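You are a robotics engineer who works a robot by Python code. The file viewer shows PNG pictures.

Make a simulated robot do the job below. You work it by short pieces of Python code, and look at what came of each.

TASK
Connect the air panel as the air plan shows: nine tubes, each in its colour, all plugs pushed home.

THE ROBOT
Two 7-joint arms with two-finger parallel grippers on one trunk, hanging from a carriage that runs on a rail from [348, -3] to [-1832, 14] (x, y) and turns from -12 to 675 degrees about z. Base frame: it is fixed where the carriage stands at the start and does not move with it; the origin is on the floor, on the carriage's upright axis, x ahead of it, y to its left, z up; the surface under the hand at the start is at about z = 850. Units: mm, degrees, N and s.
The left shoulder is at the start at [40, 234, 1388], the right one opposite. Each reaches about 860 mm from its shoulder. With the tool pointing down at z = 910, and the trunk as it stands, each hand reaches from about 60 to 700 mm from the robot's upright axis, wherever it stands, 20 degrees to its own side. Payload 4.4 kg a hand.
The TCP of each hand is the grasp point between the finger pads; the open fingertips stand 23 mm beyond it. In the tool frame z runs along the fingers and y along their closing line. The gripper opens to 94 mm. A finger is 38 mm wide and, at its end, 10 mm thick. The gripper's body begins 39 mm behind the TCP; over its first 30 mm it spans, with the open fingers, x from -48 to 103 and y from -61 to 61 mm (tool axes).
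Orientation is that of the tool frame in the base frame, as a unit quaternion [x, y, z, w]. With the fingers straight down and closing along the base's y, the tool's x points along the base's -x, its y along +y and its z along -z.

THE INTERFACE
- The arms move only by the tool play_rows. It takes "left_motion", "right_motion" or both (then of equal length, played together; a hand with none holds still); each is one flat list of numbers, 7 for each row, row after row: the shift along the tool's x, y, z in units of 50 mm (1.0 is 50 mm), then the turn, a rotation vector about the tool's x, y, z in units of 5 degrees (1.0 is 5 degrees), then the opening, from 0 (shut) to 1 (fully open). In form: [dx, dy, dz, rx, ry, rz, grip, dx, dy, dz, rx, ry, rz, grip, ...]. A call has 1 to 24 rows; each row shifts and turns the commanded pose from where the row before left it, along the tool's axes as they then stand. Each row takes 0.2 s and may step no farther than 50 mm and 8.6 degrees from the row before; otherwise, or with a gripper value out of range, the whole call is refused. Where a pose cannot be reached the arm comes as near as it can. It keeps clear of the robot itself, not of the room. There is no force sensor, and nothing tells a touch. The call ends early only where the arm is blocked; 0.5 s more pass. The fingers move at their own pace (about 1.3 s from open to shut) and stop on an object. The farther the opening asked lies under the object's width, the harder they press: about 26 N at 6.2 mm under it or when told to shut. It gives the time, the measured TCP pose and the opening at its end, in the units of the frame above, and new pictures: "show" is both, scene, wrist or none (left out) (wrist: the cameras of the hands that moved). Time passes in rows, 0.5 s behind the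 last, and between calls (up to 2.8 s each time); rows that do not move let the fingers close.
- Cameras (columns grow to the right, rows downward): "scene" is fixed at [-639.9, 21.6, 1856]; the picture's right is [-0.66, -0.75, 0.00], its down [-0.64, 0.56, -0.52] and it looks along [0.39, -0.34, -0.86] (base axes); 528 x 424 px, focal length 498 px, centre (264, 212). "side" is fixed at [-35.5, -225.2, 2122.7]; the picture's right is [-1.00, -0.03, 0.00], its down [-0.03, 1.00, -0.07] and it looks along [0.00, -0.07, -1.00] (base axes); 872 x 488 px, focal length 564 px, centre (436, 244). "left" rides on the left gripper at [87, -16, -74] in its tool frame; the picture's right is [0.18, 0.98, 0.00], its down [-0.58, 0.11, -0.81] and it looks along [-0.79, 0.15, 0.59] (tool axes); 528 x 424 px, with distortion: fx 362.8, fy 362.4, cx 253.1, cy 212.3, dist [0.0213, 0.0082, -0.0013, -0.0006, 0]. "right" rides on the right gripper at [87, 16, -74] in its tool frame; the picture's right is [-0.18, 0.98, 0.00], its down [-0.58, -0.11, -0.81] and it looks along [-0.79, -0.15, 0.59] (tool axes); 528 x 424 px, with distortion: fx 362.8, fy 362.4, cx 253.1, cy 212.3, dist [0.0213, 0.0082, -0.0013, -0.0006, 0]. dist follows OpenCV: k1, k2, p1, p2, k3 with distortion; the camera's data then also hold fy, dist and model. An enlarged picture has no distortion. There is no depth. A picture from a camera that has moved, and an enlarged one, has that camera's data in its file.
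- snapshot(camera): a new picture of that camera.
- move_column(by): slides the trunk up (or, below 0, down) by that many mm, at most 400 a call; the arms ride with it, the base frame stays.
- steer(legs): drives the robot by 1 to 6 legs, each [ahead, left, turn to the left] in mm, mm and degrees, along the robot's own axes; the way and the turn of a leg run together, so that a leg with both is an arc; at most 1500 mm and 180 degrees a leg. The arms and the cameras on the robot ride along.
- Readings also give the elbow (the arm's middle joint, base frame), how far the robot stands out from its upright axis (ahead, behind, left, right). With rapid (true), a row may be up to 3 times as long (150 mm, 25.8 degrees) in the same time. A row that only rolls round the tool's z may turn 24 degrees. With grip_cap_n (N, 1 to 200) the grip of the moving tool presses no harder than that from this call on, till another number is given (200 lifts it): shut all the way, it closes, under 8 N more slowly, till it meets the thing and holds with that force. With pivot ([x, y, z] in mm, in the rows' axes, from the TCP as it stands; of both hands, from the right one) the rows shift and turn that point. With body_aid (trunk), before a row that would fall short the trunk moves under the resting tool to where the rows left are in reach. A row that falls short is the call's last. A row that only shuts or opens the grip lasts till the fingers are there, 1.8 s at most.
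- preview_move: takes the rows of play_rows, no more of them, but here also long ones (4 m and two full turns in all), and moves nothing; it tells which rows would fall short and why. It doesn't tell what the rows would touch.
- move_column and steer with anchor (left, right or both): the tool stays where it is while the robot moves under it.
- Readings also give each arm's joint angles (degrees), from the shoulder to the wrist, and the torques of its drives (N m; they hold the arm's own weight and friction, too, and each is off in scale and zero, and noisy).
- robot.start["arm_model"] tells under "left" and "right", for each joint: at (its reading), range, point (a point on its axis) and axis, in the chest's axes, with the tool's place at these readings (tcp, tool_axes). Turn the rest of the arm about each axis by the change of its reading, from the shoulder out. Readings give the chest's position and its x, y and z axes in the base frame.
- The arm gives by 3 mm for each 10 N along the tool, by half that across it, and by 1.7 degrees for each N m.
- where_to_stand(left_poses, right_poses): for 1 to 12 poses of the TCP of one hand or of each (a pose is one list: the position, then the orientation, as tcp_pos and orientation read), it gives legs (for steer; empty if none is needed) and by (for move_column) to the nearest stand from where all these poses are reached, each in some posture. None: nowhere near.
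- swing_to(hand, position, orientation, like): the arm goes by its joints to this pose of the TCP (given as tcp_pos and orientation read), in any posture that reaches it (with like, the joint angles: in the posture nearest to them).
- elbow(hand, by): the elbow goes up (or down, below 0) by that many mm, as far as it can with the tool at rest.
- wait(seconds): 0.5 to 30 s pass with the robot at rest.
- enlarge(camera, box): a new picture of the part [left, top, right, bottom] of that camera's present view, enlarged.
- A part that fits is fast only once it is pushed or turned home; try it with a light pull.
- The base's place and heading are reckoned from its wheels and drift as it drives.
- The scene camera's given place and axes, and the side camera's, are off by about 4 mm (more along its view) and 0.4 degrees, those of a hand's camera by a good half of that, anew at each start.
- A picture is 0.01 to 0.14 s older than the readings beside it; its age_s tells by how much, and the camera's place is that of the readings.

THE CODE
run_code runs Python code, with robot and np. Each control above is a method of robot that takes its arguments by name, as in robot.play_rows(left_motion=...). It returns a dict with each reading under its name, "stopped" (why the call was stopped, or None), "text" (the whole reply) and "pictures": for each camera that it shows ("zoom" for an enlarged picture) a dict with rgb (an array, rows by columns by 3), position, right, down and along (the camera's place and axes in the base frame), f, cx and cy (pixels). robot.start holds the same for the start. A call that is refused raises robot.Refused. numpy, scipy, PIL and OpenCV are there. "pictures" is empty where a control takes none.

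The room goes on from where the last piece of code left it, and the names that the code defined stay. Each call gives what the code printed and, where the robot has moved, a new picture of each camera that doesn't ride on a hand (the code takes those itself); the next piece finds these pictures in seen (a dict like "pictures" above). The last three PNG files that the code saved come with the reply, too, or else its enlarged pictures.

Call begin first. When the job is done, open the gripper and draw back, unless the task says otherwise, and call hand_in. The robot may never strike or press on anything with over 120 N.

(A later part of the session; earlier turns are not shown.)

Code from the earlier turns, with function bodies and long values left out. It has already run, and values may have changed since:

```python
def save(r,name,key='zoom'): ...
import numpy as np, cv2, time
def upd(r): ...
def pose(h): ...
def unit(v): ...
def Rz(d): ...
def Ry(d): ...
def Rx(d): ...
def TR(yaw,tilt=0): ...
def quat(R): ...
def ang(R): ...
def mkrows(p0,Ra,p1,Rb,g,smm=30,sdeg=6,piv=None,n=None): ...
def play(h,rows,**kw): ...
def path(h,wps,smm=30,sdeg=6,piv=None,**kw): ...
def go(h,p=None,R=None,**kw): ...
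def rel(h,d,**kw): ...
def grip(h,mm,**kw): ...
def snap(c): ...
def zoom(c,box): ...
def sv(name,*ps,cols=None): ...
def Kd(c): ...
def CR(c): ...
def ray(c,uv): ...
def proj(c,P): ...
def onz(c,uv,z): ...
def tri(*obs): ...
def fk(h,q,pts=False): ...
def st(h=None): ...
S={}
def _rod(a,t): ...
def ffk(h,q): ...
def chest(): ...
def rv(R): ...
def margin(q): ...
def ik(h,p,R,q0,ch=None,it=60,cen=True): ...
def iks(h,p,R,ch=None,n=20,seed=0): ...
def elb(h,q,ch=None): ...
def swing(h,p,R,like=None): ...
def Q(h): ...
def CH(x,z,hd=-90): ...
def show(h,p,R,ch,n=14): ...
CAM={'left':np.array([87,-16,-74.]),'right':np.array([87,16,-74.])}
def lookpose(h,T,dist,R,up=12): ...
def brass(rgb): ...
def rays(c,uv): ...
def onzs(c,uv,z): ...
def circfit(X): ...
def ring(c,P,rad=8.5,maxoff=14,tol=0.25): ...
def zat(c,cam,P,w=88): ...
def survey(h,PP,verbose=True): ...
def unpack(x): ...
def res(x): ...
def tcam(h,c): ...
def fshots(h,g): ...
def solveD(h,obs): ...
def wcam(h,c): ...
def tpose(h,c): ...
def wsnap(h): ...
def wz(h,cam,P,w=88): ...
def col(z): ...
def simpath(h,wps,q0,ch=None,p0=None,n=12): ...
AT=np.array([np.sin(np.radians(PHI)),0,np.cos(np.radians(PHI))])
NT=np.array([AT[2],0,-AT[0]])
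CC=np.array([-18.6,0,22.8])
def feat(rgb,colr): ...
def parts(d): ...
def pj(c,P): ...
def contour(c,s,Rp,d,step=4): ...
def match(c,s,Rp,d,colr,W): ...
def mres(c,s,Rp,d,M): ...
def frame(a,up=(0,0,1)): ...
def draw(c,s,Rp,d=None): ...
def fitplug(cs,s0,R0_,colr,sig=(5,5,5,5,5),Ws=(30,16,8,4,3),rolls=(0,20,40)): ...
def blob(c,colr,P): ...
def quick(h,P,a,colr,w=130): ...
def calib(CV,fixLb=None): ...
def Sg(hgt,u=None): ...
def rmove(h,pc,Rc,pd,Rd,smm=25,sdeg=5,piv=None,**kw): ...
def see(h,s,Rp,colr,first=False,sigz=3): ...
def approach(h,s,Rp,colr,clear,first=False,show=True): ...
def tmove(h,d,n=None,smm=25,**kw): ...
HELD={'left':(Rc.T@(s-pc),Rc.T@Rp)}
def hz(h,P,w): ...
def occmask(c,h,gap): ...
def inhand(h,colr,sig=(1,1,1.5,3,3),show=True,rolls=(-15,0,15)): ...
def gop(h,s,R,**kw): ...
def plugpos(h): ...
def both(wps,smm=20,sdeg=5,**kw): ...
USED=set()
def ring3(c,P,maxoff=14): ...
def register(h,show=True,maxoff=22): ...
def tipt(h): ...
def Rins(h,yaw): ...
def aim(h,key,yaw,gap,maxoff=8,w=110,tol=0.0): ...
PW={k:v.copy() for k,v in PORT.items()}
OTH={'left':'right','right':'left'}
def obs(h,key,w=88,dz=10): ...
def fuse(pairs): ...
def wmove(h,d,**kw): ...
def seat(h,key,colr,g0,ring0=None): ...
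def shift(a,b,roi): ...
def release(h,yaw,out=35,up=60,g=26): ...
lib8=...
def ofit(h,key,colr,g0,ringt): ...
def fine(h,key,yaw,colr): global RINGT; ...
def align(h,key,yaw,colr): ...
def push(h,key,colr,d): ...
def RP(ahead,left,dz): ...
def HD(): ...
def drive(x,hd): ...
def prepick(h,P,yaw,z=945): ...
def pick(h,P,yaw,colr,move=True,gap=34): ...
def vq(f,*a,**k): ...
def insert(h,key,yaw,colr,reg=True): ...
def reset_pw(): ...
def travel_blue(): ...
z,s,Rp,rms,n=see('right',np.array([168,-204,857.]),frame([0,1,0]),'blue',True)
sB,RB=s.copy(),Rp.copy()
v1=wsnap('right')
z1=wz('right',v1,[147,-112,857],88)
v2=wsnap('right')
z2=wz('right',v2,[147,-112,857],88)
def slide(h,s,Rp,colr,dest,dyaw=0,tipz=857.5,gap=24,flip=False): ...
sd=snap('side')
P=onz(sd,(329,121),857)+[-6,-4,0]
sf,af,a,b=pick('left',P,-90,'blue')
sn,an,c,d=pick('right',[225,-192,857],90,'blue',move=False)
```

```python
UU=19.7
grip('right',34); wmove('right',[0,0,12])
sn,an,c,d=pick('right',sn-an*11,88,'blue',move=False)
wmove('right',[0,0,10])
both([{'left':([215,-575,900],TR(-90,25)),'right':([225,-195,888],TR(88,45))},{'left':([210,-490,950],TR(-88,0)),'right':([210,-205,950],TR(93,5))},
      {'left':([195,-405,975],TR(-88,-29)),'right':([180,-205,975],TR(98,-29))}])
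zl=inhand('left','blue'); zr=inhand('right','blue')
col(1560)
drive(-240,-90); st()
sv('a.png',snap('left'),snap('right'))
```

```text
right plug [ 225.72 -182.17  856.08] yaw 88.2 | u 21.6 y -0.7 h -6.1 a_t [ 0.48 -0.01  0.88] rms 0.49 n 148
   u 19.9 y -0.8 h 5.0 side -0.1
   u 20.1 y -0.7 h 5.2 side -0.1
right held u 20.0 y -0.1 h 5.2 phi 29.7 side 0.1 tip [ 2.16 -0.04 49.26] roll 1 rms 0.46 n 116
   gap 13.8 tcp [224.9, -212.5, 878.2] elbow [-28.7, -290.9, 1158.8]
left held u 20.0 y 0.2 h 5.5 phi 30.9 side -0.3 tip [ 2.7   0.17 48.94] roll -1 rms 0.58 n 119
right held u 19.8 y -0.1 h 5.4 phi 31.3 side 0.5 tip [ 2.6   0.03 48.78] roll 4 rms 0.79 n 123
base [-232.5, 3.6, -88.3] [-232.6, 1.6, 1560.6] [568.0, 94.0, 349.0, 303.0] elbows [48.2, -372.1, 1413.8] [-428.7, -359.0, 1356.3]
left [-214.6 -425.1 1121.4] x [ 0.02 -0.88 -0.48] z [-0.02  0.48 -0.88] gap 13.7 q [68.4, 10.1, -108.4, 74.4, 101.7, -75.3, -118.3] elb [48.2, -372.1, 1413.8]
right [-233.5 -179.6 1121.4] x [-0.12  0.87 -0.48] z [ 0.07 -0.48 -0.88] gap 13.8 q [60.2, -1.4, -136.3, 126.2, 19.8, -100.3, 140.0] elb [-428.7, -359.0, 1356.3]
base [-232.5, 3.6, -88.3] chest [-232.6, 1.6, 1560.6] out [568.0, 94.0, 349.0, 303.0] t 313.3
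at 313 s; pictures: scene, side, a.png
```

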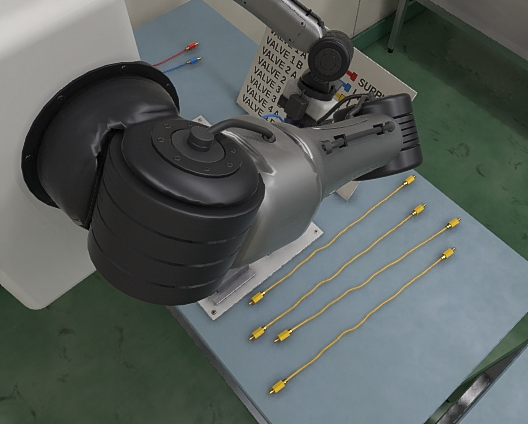

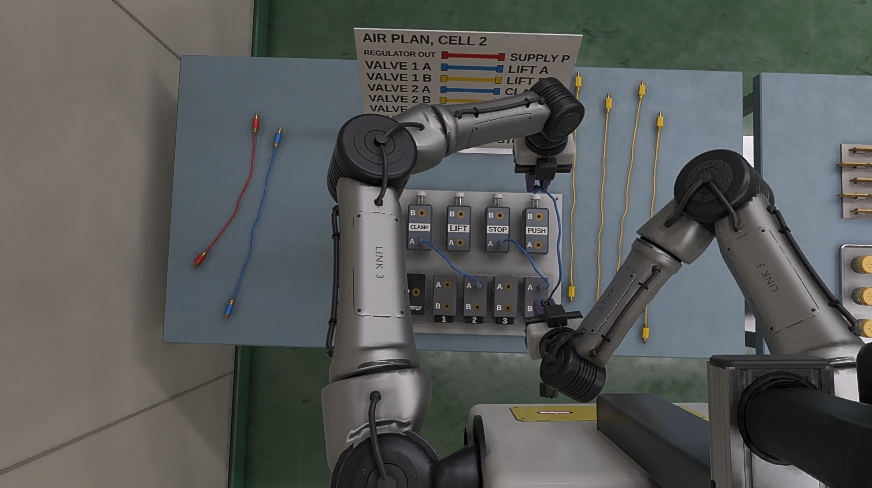

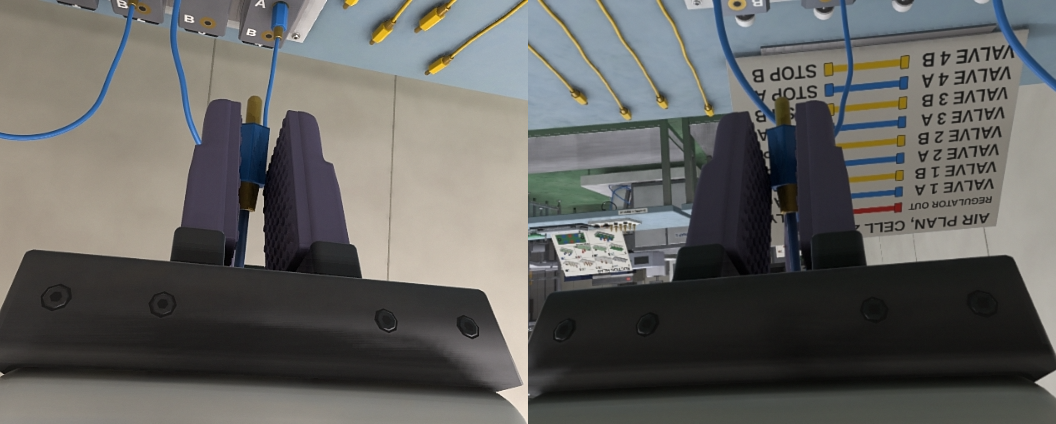

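```python
for h,zz in (('left',zl),('right',zr)):
    HELD[h]=(CAM[h]+(zz[1]-CAM[h])*(1-1.0/140),frame(unit(HELD[h][1][:,2]+zz[2][:,2]),NT))
drive(-170,-94); reset_pw()
both([{'left':(PW['PUSHA']+[-8,-30,185],TR(-104,-29.5)),'right':(PW['3A']+[0,25,185],TR(88,-29.8))}]); st()
col(1460); register('left'); register('right')
both([{'left':(PW['PUSHA']+[-3,-12,55],TR(-104,-29.5)),'right':(PW['3A']+[0,15,62],TR(88,-29.8))}])
sv('b.png',snap('left'),snap('right'))
```

```text
base [-172.7, 1.4, -93.9] [-172.9, 1.2, 1561.4] [568.0, 94.0, 349.0, 302.0] elbows [71.1, -401.9, 1413.8] [-400.8, -336.3, 1353.1]
left [-270.5 -371.5 1114.2] x [-0.21 -0.85 -0.49] z [ 0.12  0.47 -0.87] gap 13.7 q [66.5, -1.6, -110.2, 70.6, 100.5, -77.5, -119.0] elb [-2.5, -389.2, 1400.7]
right [-196.3 -180.9 1114.4] x [ 0.02  0.87 -0.5 ] z [-0.02 -0.5  -0.87] gap 13.8 q [57.7, 0.6, -135.1, 124.9, 18.7, -102.7, 141.0] elb [-409.4, -327.6, 1340.7]
base [-172.6, 1.4, -93.9] chest [-172.7, 0.6, 1559.7] out [518.0, 94.0, 298.0, 305.0] t 316.6
register left ['2B', '3A', '3B'] [-1.36  1.83 -1.45  0.12] z 897.5 rms 0.10
register right ['LIFTA', 'PUSHA', 'PUSHB'] [ 0.24  0.46  1.03 -0.13] z 898.6 rms 0.06
at 320 s; pictures: scene, side, b.png
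```

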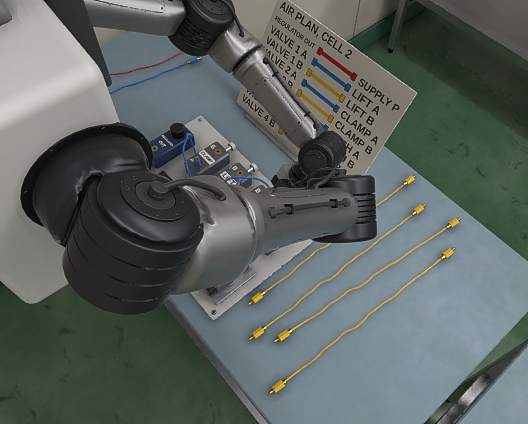

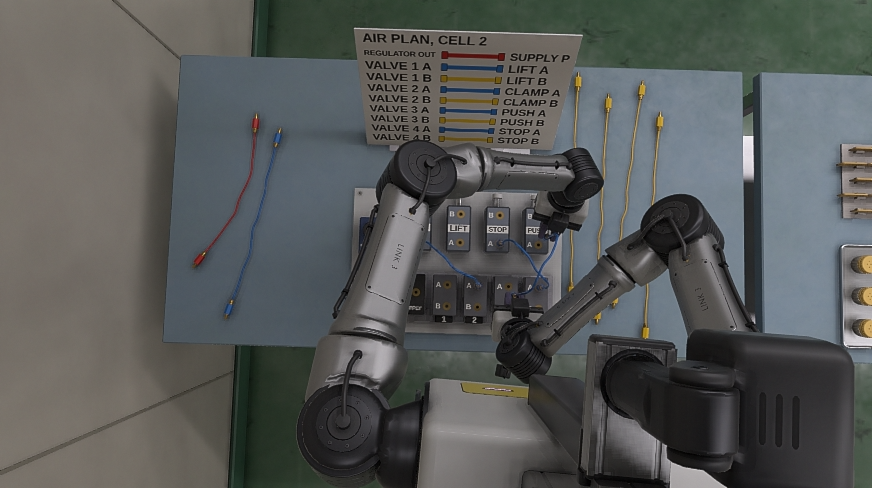

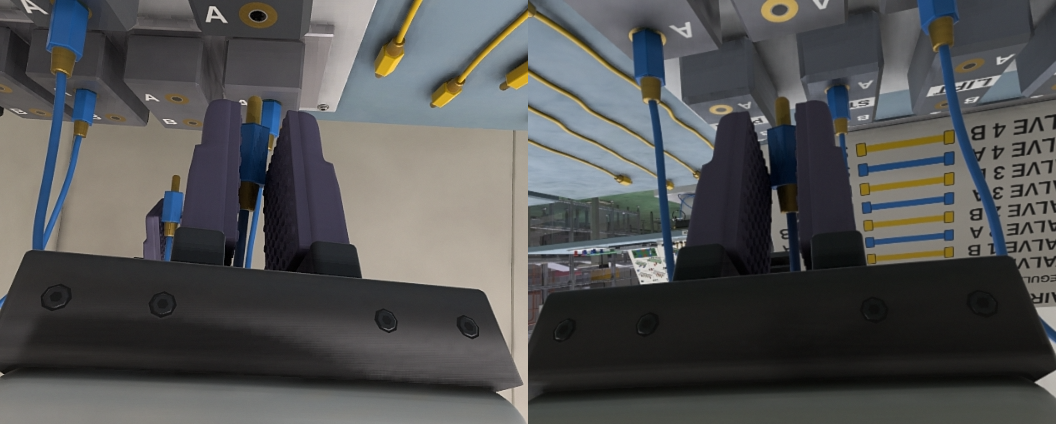

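```python
ok=insert('right','3A',88,'blue')
```

```text
register right ['3A', 'LIFTA', 'LIFTB', 'PUSHA'] [ 0.06 -0.79 -0.98  0.25] z 897.6 rms 0.35
right 3A ring-tip: toward cam 2.6 side -0.4 down 22.5 | ring z 898.1 r 8.50 arc 1.00 tilt 0.2
  right 3A ring-tip: toward cam -0.9 side 0.0 down 10.3 | ring z 899.1 r 8.62 arc 1.00 tilt 0.4
  right 3A ring-tip: toward cam 1.2 side 0.0 down 1.2 | ring z 899.0 r 8.64 arc 0.88 tilt 0.3
  fused ring-tip: toward cam 0.2 side 0.1 down 1.7 obs axis [ 0.01 -0.01 -1.  ] rms 0.33 n 143
  shoulder gap 9.2 axis [ 0. -0. -1.] rms 1.01 n 147 tcp [-195.1, -205.7, 936.9] tq [6.21, -3.71, 2.33, 6.29]
  shoulder gap -0.7 axis [ 0. -0. -1.] rms 1.28 n 144 tcp [-195.8, -205.8, 927.1] tq [4.31, -2.18, 1.37, 3.34]
  shoulder gap -0.1 axis [-0.01 -0.01 -1.  ] rms 0.73 n 139 tcp [-195.6, -206.0, 927.5] tq [7.11, -6.5, 3.79, 9.59]
  depth by tcp: pushed 13.7 pulled 13.3
OK
at 328 s; pictures: scene, side, a.png
```

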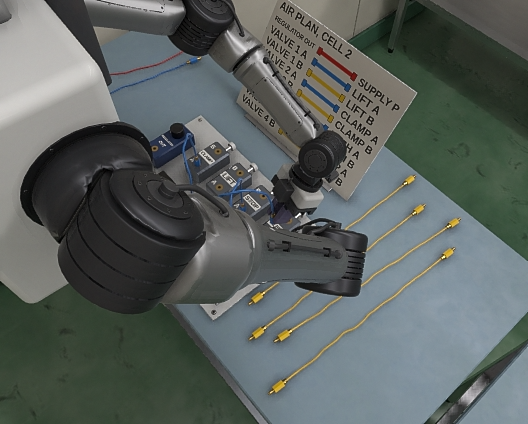

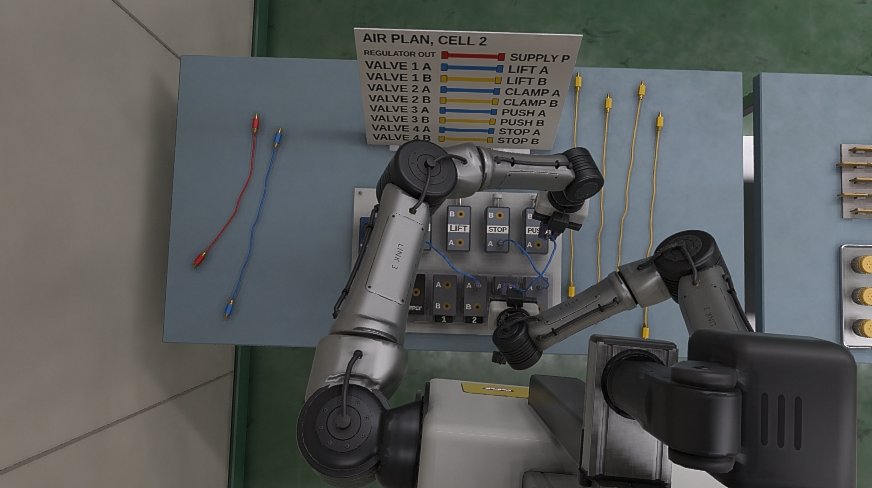

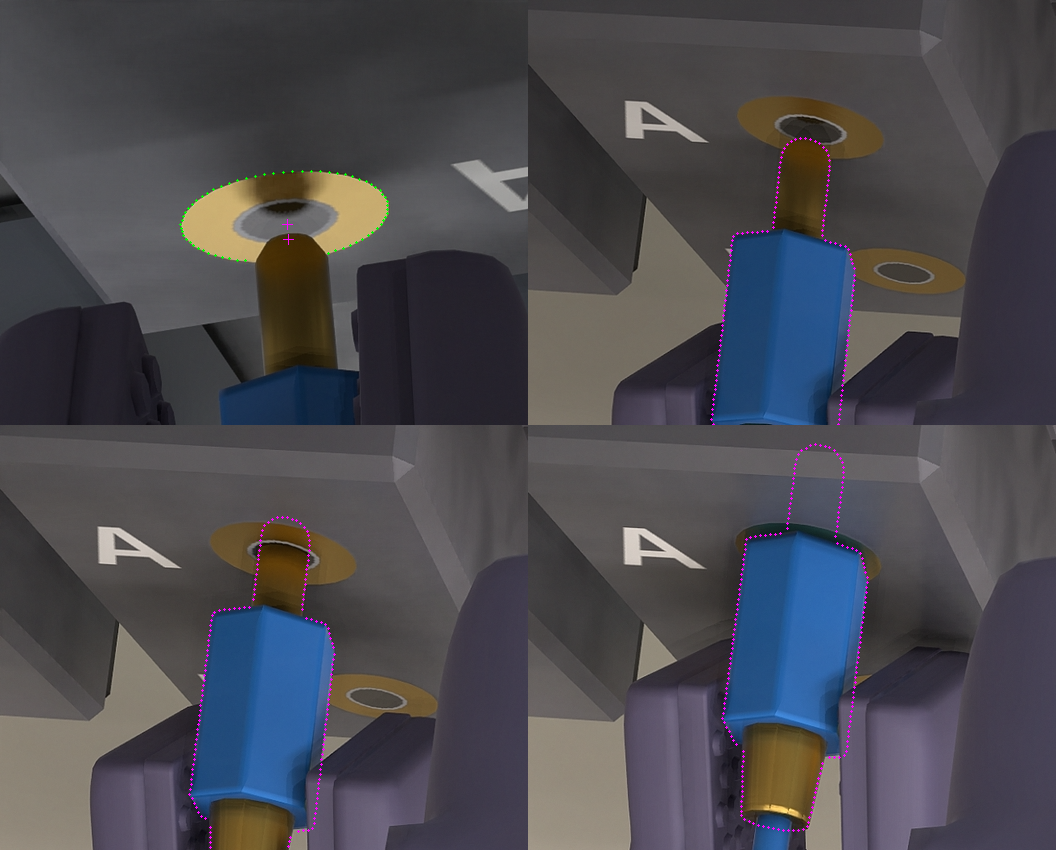

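```python
lib8=lib8.replace("    wmove(h,[0,0,-3],n=2)\n","    wmove(h,[0,0,-8],n=4); g3,i3=ofit(h,key,colr,0,RINGT); wmove(h,[0,0,4.5],n=2)\n").replace("return (g<1.2 and g2<1.4)","return (g3<0.1 and g2<0.8)"); exec(lib8)
wmove('right',[0,0,-5],n=3); ofit('right','3A','blue',0,RINGT); wmove('right',[0,0,4.5],n=2)
release('right',88); USED.add('3A'); grip('right',90)
def viewcheck(h,key):
    v=wsnap(h);im=v['rgb'].copy();u=proj(v,PW[key]);w=proj(v,PW[key]+[0,0,40]);cv2.line(im,tuple(int(x) for x in u),tuple(int(x) for x in w),(255,0,255),1);return im
sv('b.png',viewcheck('right','PUSHA'))
ok=insert('left','PUSHA',-104,'blue')
```

```text
shoulder gap 0.7 axis [-0.01 -0.02 -1.  ] rms 0.68 n 139 tcp [-195.1, -204.9, 927.4] tq [4.4, -1.48, 1.48, 3.81]
register left ['1B', '2B', 'PUSHA'] [-0.83 -0.47  0.92 -0.25] z 898.5 rms 0.16
left PUSHA ring-tip: toward cam -3.1 side -1.3 down 21.4 | ring z 898.5 r 8.44 arc 1.00 tilt 0.2
  left PUSHA ring-tip: toward cam 0.2 side -0.1 down 9.4 | ring z 898.5 r 8.43 arc 1.00 tilt 0.2
  left PUSHA ring-tip: toward cam 0.8 side 0.3 down 1.4 | ring z 899.3 r 8.54 arc 0.89 tilt 0.0
  fused ring-tip: toward cam -0.4 side 0.1 down 2.0 obs axis [ 0.    0.02 -1.  ] rms 0.85 n 143
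  shoulder gap 9.5 axis [ 0.01 -0.01 -1.  ] rms 1.04 n 157 tcp [-265.8, -338.0, 939.0] tq [15.12, -5.27, 6.54, 2.41]
  shoulder gap -0.0 axis [ 0.02 -0.   -1.  ] rms 1.17 n 139 tcp [-265.1, -338.3, 928.5] tq [13.69, -4.52, 5.68, 0.74]
  shoulder gap -0.2 axis [ 0.01  0.01 -1.  ] rms 0.73 n 141 tcp [-264.9, -337.5, 928.4] tq [18.77, -6.8, 9.19, 3.92]
  shoulder gap 0.1 axis [ 0.01  0.   -1.  ] rms 0.93 n 142 tcp [-265.8, -338.7, 928.5] tq [14.7, -4.67, 4.51, 0.54]
  depth by tcp: pushed 12.9 pulled 13.0
OK
at 343 s; pictures: scene, side, b.png, a.png
```

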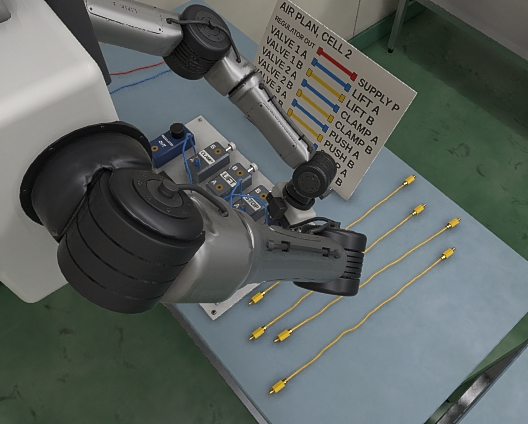

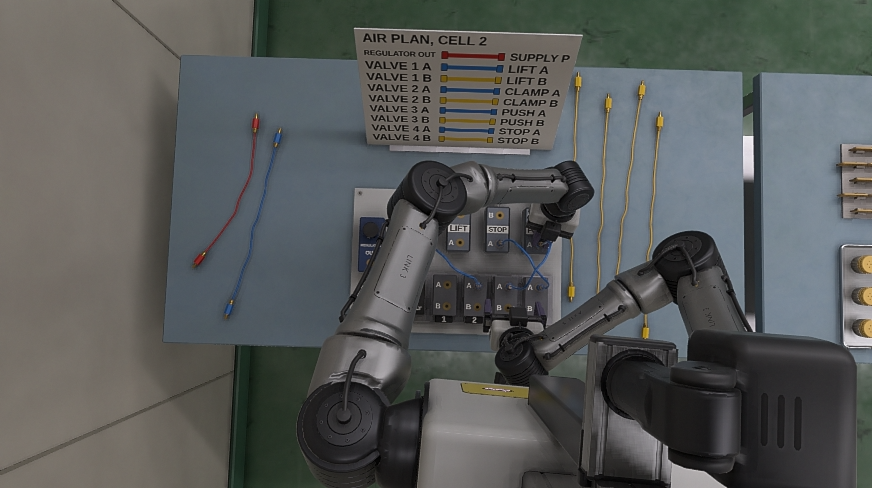

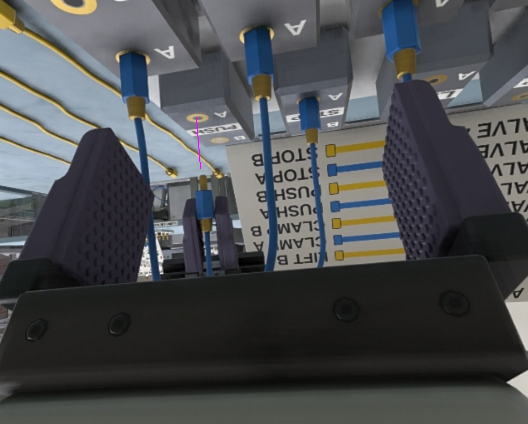

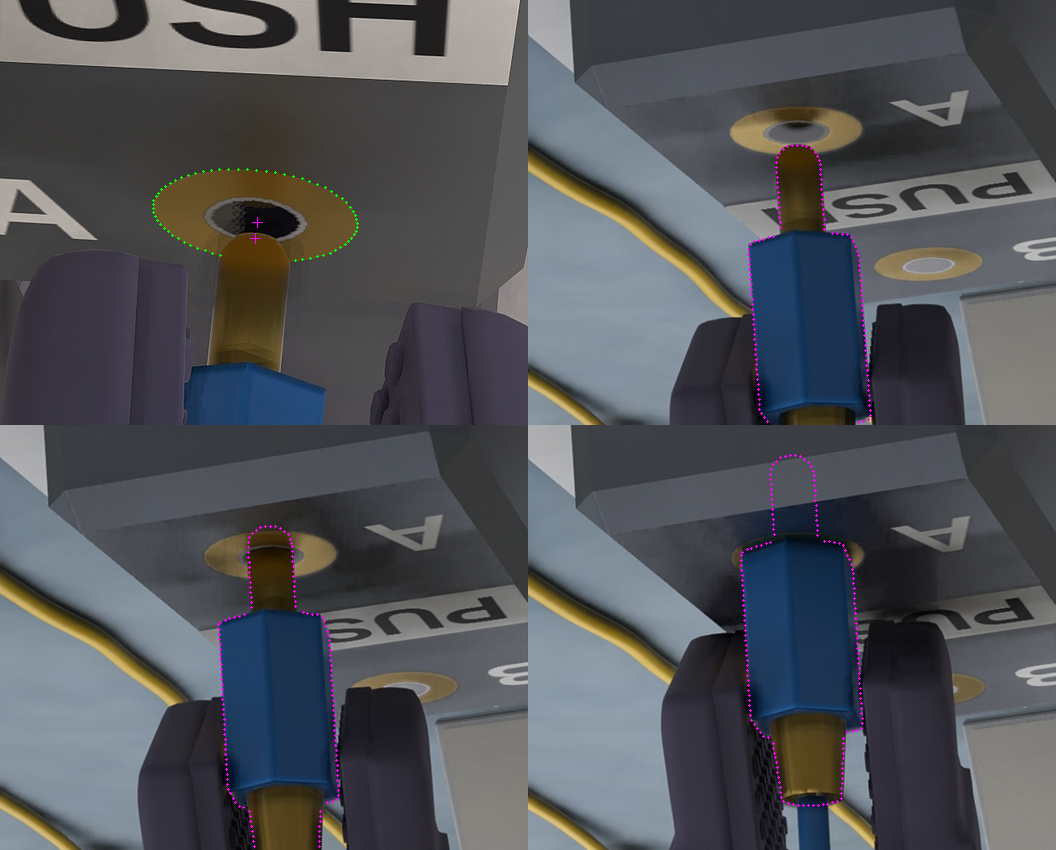

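```python
lib11=r'''
def homepress(h,key,yaw):
    o=OTH[h];vo=wsnap(o);uv=proj(vo,PW[key]+[0,0,12]);w=max(88,362*62/np.linalg.norm(PW[key]-vo['position']));box=[uv[0]-w/2,max(uv[1]-w*0.4,0),uv[0]+w/2,max(uv[1]-w*0.4,0)+w*0.8]
    grip(h,20);hd=Rz(yaw)[:,0];wmove(h,-3*hd+[0,0,2.5],n=2);a=wcam(o,zoom(o,box))
    g=grip(h,0);z0=pose(h)[0][2];wmove(h,[0,0,-6.5],n=4);z1=pose(h)[0][2];wmove(h,[0,0,5.5],n=3);grip(h,24);b=wcam(o,zoom(o,box))
    u=proj(a,PW[key]+[0,0,25]);k=a['f']/np.linalg.norm(PW[key]-a['position']);t=unit((a['position']-PW[key])*[1,1,0]);v=proj(a,PW[key]+t*20)
    cl=lambda r:(int(max(r[0],0)),int(max(r[1],0)),int(min(r[2],527)),int(min(r[3],423)))
    try:
        sp=shift(a,b,cl((u[0]-4.5*k,u[1]-7*k,u[0]+4.5*k,u[1]+8*k)));sb=shift(a,b,cl((v[0]-25*k,v[1]-12*k,v[0]+25*k,v[1]+3*k)))
        print('  homepress: gap %.1f tcp %.1f->%.1f plug went down %.1f mm'%(g,z0,z1,(sb[1]-sp[1])/k),sp[2],sb[2])
    except Exception as e: print('  homepress',g,z0,z1,'no match')
    return a,b
def finish(h,key,yaw,out=35,up=60):
    a,b=homepress(h,key,yaw);release(h,yaw,out,up);USED.add(key);return b
'''
open('lib11.py','w').write(lib11); exec(lib11)
b=finish('left','PUSHA',-104)
grip('left',90)
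sv('a.png',b,obs('left','PUSHA'),obs('right','3A'),snap('left'))
```

```text
homepress: gap 13.9 tcp 930.4->930.0 plug went down 0.3 mm 0.99 0.92
off target left [ 0.27  3.76 -2.8 ] 0.1
at 352 s; pictures: scene, side, a.png
```

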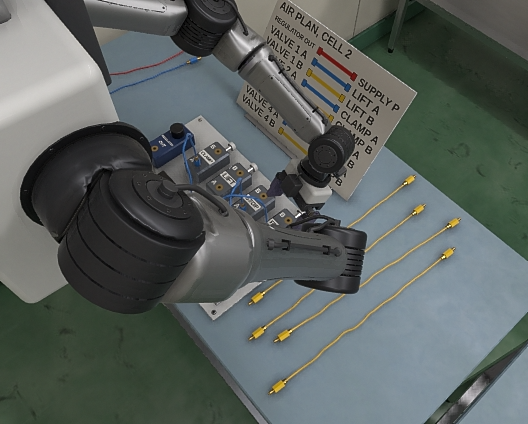

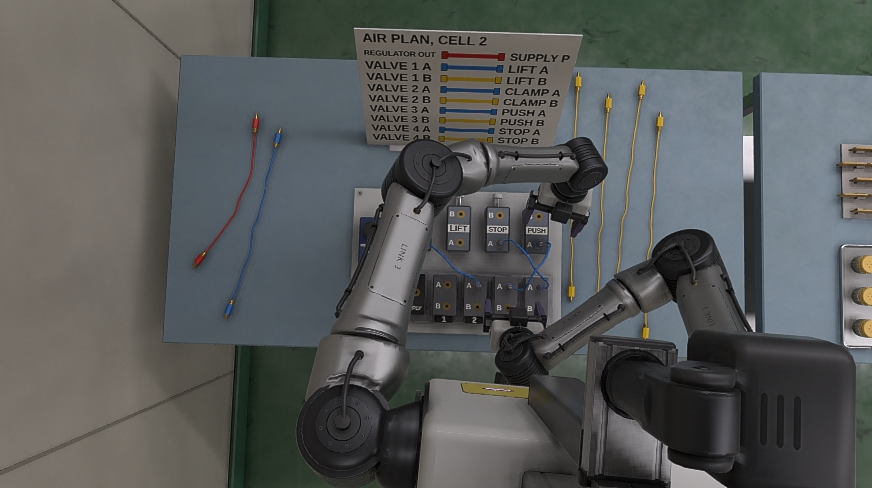

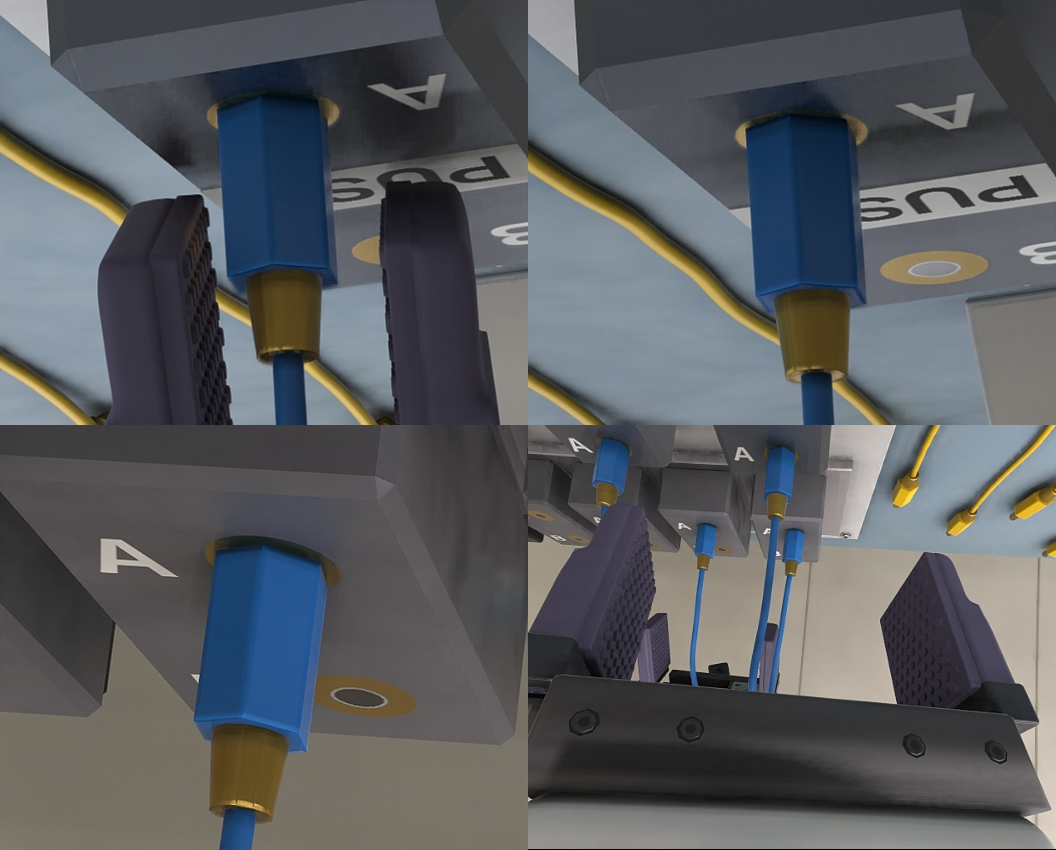

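```python
lib12=r'''
def repress(h,key,yaw,colr):
    R=TR(yaw,-27);hd=Rz(yaw)[:,0];sg=Sg(9,21.5);grip(h,28)
    p=PW[key]-R@sg;pc=pose(h)[0];w=p+hd*35+[0,0,15]
    path(h,[([w[0],w[1],max(pc[2],w[2])],R),(w,R),(p+hd*14+[0,0,4],R)],smm=15,sdeg=4)
    s=PW[key].copy();Rp=frame([0,0,-1],hd)
    for k in range(2):
        v=wsnap(h);z=wz(h,v,s+[0,0,14],170);z['occ']=occmask(tcam(h,z),h,S[h+'_finger_gap'])
        s,Rp,rms,n,x=fitplug([z],s,frame([0,0,-1],hd),colr,sig=(1,4,3,2,2),Ws=(30,15,6,3));pc,Rc=tpose(h,z);d=Rc.T@(s-pc)-CC
        print('  %s u %.1f y %.1f h %.1f rms %.1f n %d'%(key,d@AT,d[1],d@NT,rms,n),s-PW[key])
        if n<50 or np.linalg.norm(s-PW[key])>6: sv('a.png',draw(z,s,Rp));raise RuntimeError('fit')
        rmove(h,pc,Rc,s-R@sg,R,smm=10)
    v=wsnap(h);a=wz(h,v,s+[0,0,8],150);box=None
    g=grip(h,0);z0=pose(h)[0][2];wmove(h,[0,0,-6.5],n=4);z1=pose(h)[0][2];wmove(h,[0,0,6],n=3);grip(h,28)
    v=wsnap(h);b=wz(h,v,s+[0,0,8],150);print('  gap',g,'tcp',z0,z1)
    release(h,yaw,g=28);return a,b
'''
open('lib12.py','w').write(lib12); exec(lib12)
i0=obs('right','3A')
a,b=repress('right','3A',88,'blue'); i1=obs('right','3A')
j0=obs('right','4A'); a,b=repress('right','4A',110,'blue'); j1=obs('right','4A')
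sv('a.png',i0,i1,j0,j1)
```

```text
3A u 26.0 y 1.5 h -6.9 rms 1.0 n 145 [ 1.04 -0.53 -0.79]
  3A u 21.4 y -0.3 h 8.9 rms 0.8 n 155 [ 0.72 -1.78 -1.35]
  gap 13.8 tcp 930.5 929.9
  4A u 25.5 y 2.9 h -3.5 rms 0.9 n 143 [ 2.75 -0.23 -1.02]
  4A u 21.2 y -1.1 h 7.4 rms 1.2 n 157 [ 1.04 -1.9  -0.88]
  gap 13.7 tcp 930.3 930.4
at 372 s; pictures: scene, side, a.png
```

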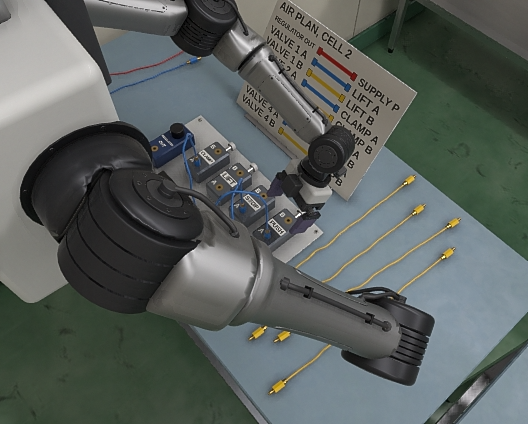

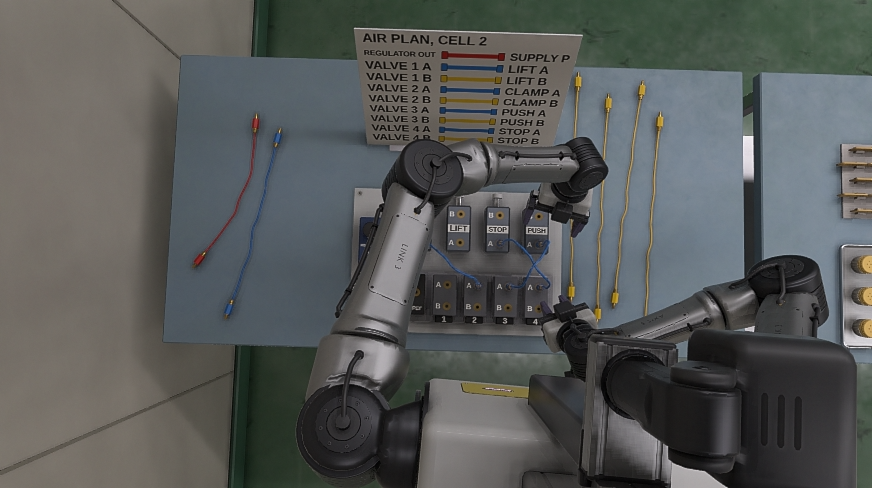

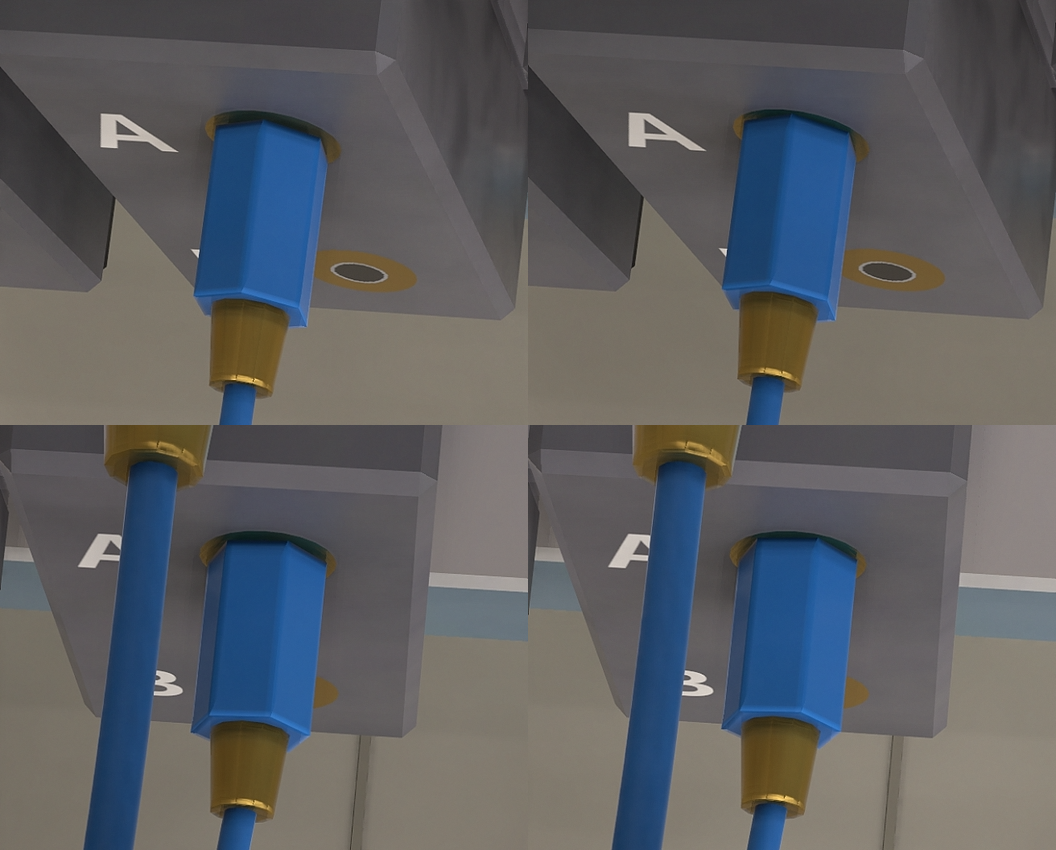

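```python
grip('right',90)
i0=obs('left','STOPA'); a,b=repress('left','STOPA',-80,'blue'); i1=obs('left','STOPA')
sv('a.png',i0,i1)
travel_blue(); drive(160,-80); st()
sd=snap('side'); 
```

```text
STOPA u 27.3 y -0.7 h -7.2 rms 0.8 n 136 [ 0.63  1.35 -0.7 ]
  STOPA u 21.0 y 0.7 h 8.0 rms 1.4 n 154 [ 0.68  1.76 -1.94]
  gap 13.6 tcp 930.6 930.4
off target left [-2.38  1.87 -0.7 ] 0.2
off target right [-1.3   2.85 -1.8 ] 0.1
base [154.9, -3.1, -79.9] [154.1, -0.7, 1598.4] [520.0, 94.0, 351.0, 489.0] elbows [500.3, -332.3, 1471.9] [-207.6, -351.1, 1376.9]
left [ 242.7 -450.8 1148.5] x [ 0.15 -0.85  0.5 ] z [ 0.09 -0.49 -0.87] gap 33.7 q [73.1, 10.9, -123.6, 97.6, 32.3, -66.7, -65.4] elb [500.3, -332.3, 1471.9]
right [  89.9 -214.5 1158.8] x [-0.2   0.94  0.26] z [-0.05  0.25 -0.97] gap 34.2 q [48.8, 33.7, -105.2, 126.7, 54.1, -81.2, 97.0] elb [-207.6, -351.1, 1376.9]
base [154.9, -3.1, -79.9] chest [154.1, -0.7, 1598.4] out [520.0, 94.0, 351.0, 489.0] t 397.0
at 397 s; pictures: scene, side, a.png
```

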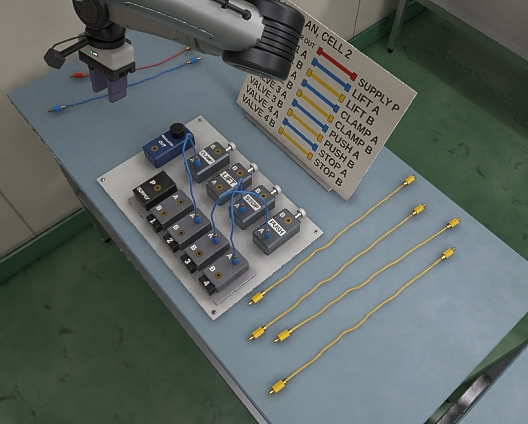

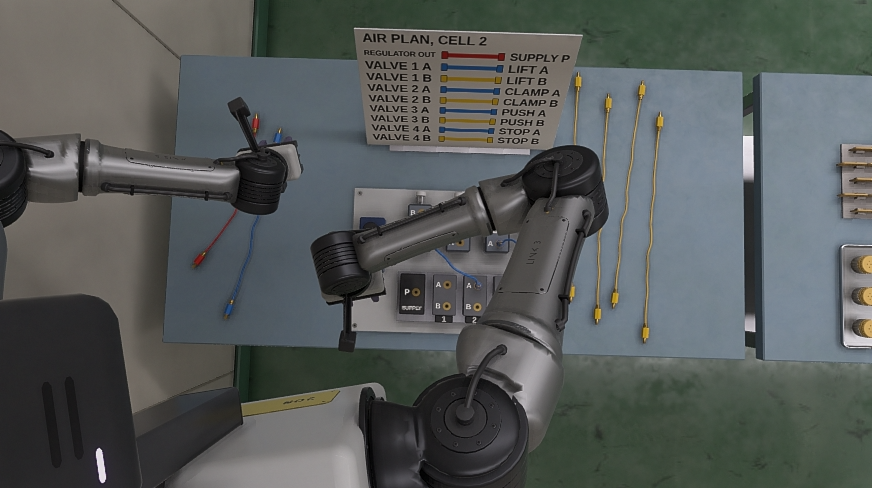

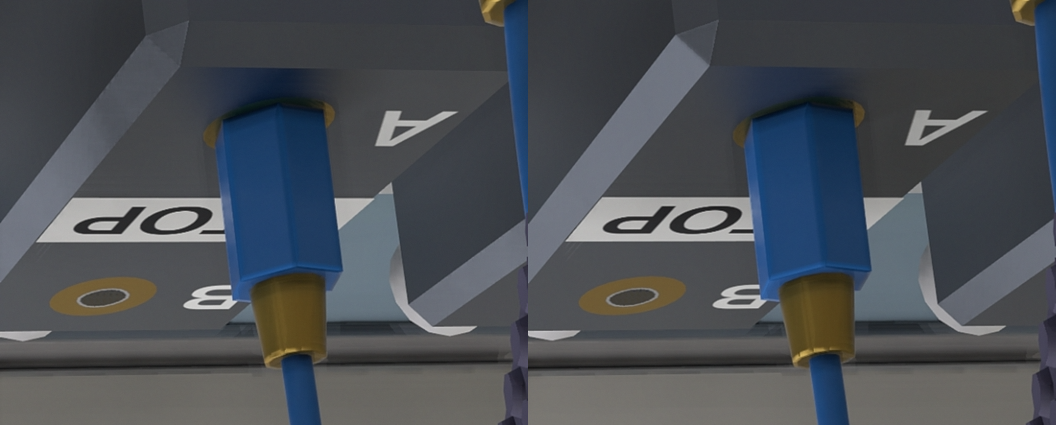

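```python
drive(-50,-85); 
ch=CH(-50,1560,-85)
simpath('left',[([200,-350,1110],TR(-20,20)),([330,-200,1000],TR(60,10)),([422,-160,950],TR(72,15)),([422,-160,880],TR(72,0)),([235,-135,880],TR(98,0))],Q('left'),ch)
```

```text
base [-52.5, 2.5, -85.0] [-50.2, -0.1, 1598.4] [520.0, 94.0, 351.0, 489.0] elbows [261.3, -368.7, 1471.0] [-445.6, -313.8, 1375.1]
    left [ 200 -350 1110] [  56.   42. -103.  115.   39.  -88.  -31.] margin 26 err 0.0 elb [ 436. -241. 1387.] 436
    left [ 330 -200 1000] [ 26.  62. -87. 107.  43. -61.  25.] margin 28 err 0.0 elb [ 511.  -81. 1380.] 511
    left [ 422 -160  950] [ 17.  64. -80.  91.  52. -52.  19.] margin 38 err 0.0 elb [ 514.  -51. 1378.] 515
    left [ 422 -160  880] [  8.  57. -75.  77.  44. -30.  18.] margin 54 err 0.0 elb [ 488.  -32. 1335.] 513
    left [ 235 -135  880] [ -3.  44. -66.  92.  18. -51.  64.] margin 52 err 0.0 elb [ 425.    3. 1270.] 485
at 399 s; pictures: scene, side
```

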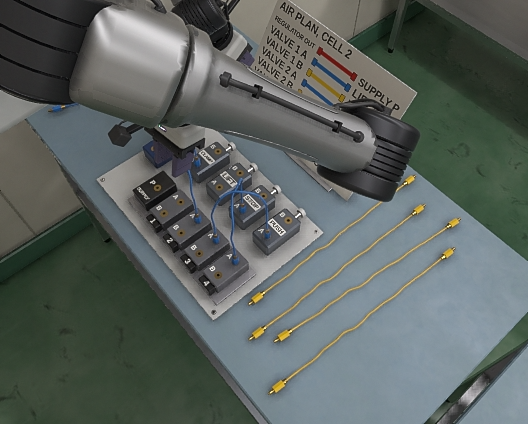

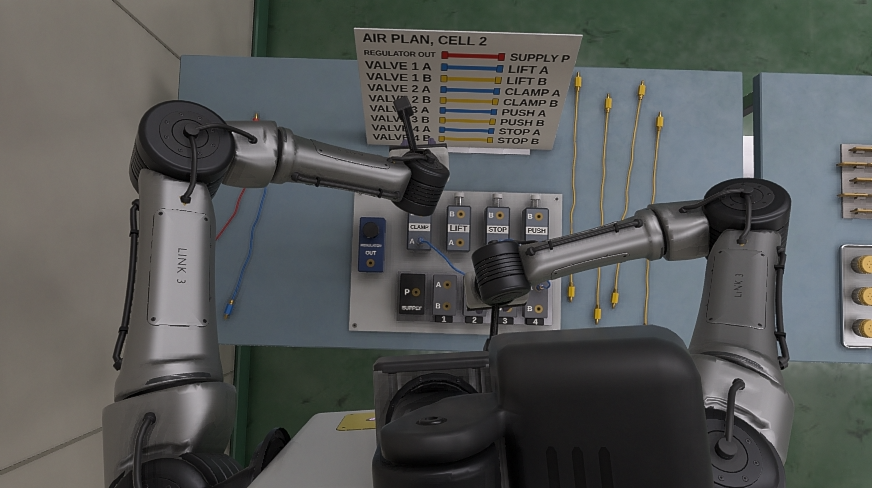

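```python
def wallok():
    if S['left_elbow'][0]>555: raise RuntimeError('left elbow at x=%.0f'%S['left_elbow'][0])
for p,R in [([200,-350,1120],TR(-20,20)),([270,-270,1050],TR(25,12)),([330,-200,1000],TR(60,10)),([415,-150,945],TR(72,18))]:
    go('left',p,R); print(S['left_elbow']); wallok()
z,s,Rp,rms,n=see('left',np.array([426,-149,857.]),frame(Rz(72)[:,0]),'blue',True); print(s,Rp[:,2],rms,n)
slide('left',s,Rp,'blue',[238,-135],dyaw=26,tipz=854,gap=30); print(S['left_elbow'])
```

```text
[421.7, -268.2, 1444.1]
[471.2, -182.6, 1417.2]
[493.4, -116.6, 1413.3]
[489.1, -101.0, 1394.4]
[ 421.03 -152.67  856.09] [0.3  0.95 0.  ] 0.4397165176419815 145
[ 420.96 -153.31  856.22] 0.6909750067626437 183 [-1.39  0.24 60.58]
[ 420.18 -153.42  856.32] 1.0313024037934746 188 [-0.46 -0.39 39.12]
[418.6, -165.3, 877.0] 14.0
14.0
[455.3, -28.5, 1331.3]
at 418 s; pictures: scene, side, a.png
```

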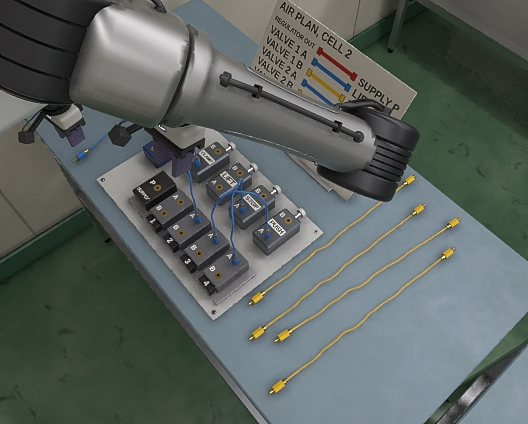

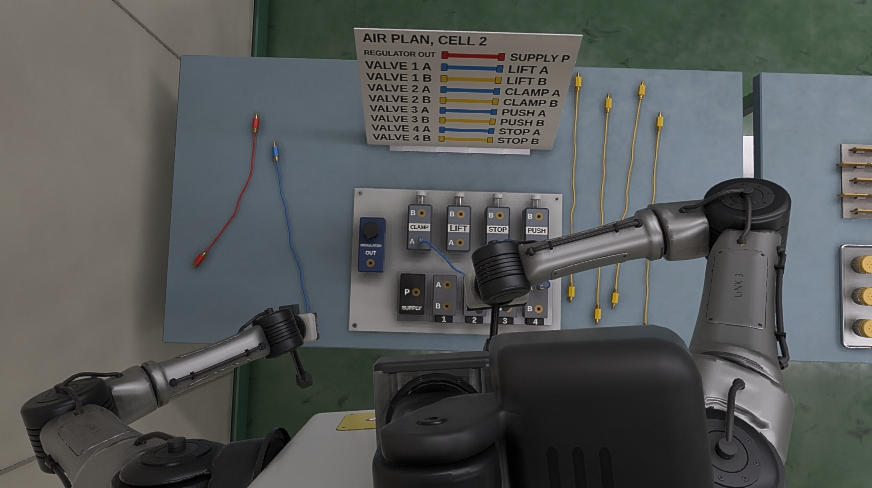

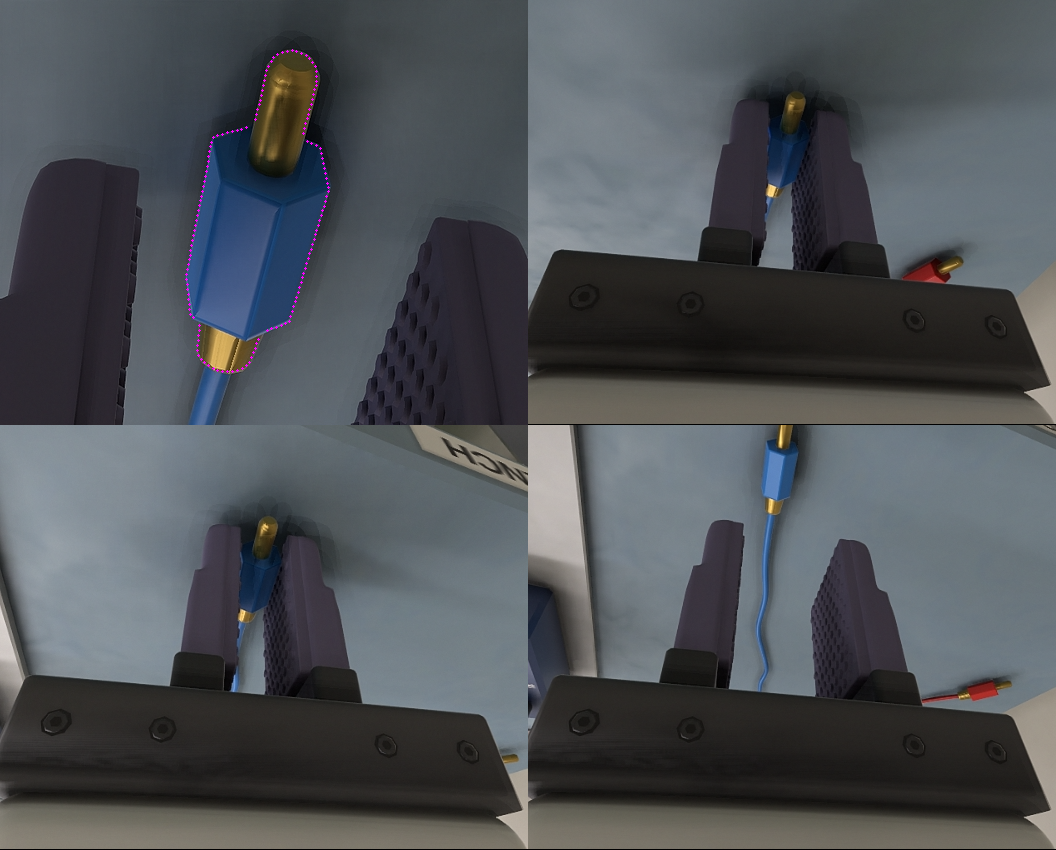

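```python
sd=snap('side'); Pf=onz(sd,(275,151),857)+[-6,-4,0]; print(Pf)
for p,R in [([230,-220,1020],TR(45,10)),([170,-350,1120],TR(-30,20)),(RP(460,0,-450),TR(-90+HD(),30))]:
    go('left',p,R); wallok()
drive(130,-76); col(1455)
go('left',*prepick('left',Pf,-82,935),smm=25,sdeg=5); print(S['left_elbow']); wallok()
sf,af,a,b=pick('left',Pf,-82,'blue',move=False)
wmove('left',[0,0,8]); gop('left',sf-af*17+[-8,0,30],TR(-82,25),smm=15,sdeg=4); wallok()
go('right',*prepick('right',[238,-135,857],98,965),smm=25,sdeg=5)
upd(robot.elbow(hand='right',by=60)); st('right')
sn,an,c,d=pick('right',[238,-135,857],98,'blue',move=False)
sv('a.png',a,b,c,d)
```

```text
[ 332.97 -520.66  857.  ]
off target left [-0.8  0.3 -2.4] 0.4
off target left [-0.3  2.9  1.2] 0.4
base [127.0, 0.1, -76.2] [125.4, -0.2, 1597.8] [523.0, 94.0, 360.0, 489.0] elbows [497.3, -299.5, 1442.8] [-214.9, -375.4, 1376.4]
off target left [-1.13  1.12 -3.3 ] 0.4
[515.8, -250.6, 1242.6]
left plug [ 332.05 -530.56  856.4 ] yaw -80.3 | u 19.6 y 2.2 h -48.8 a_t [ 0.49 -0.03  0.87] rms 0.35 n 146
   u 18.2 y 0.8 h 4.1 side -0.0
   u 18.9 y 0.3 h 5.9 side -0.1
   u 19.6 y 0.8 h 5.9 side -0.1
left held u 20.0 y 0.1 h 5.9 phi 29.0 side -0.4 tip [ 2.63 -0.02 49.01] roll -1 rms 0.53 n 121
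   gap 13.8 tcp [328.6, -499.8, 877.3] elbow [475.4, -242.9, 1208.6]
right [ 240.7 -157.1  964.8] x [-0.07  0.48  0.87] z [-0.12  0.87 -0.49] gap 34.2 q [50.8, 2.5, -114.3, 79.5, 118.9, -67.9, 70.3] elb [-13.0, -367.3, 1208.1]
right plug [ 234.86 -119.56  856.49] yaw 104.4 | u 28.0 y -1.3 h -82.0 a_t [ 0.48 -0.11  0.87] rms 0.42 n 147
   u 20.8 y -0.1 h 4.5 side 0.5
   u 20.6 y 0.1 h 4.9 side 0.5
   u 20.6 y -0.1 h 5.0 side 0.5
   u 20.5 y -0.0 h 5.0 side 0.4
   u 20.1 y -0.0 h 5.0 side 0.4
right held u 20.3 y -0.6 h 5.0 phi 29.7 side -0.2 tip [ 2.2  -0.65 49.6 ] roll 2 rms 0.47 n 123
   gap 13.3 tcp [241.1, -148.5, 877.9] elbow [30.5, -306.5, 1170.5]
at 451 s; pictures: scene, side, a.png
```

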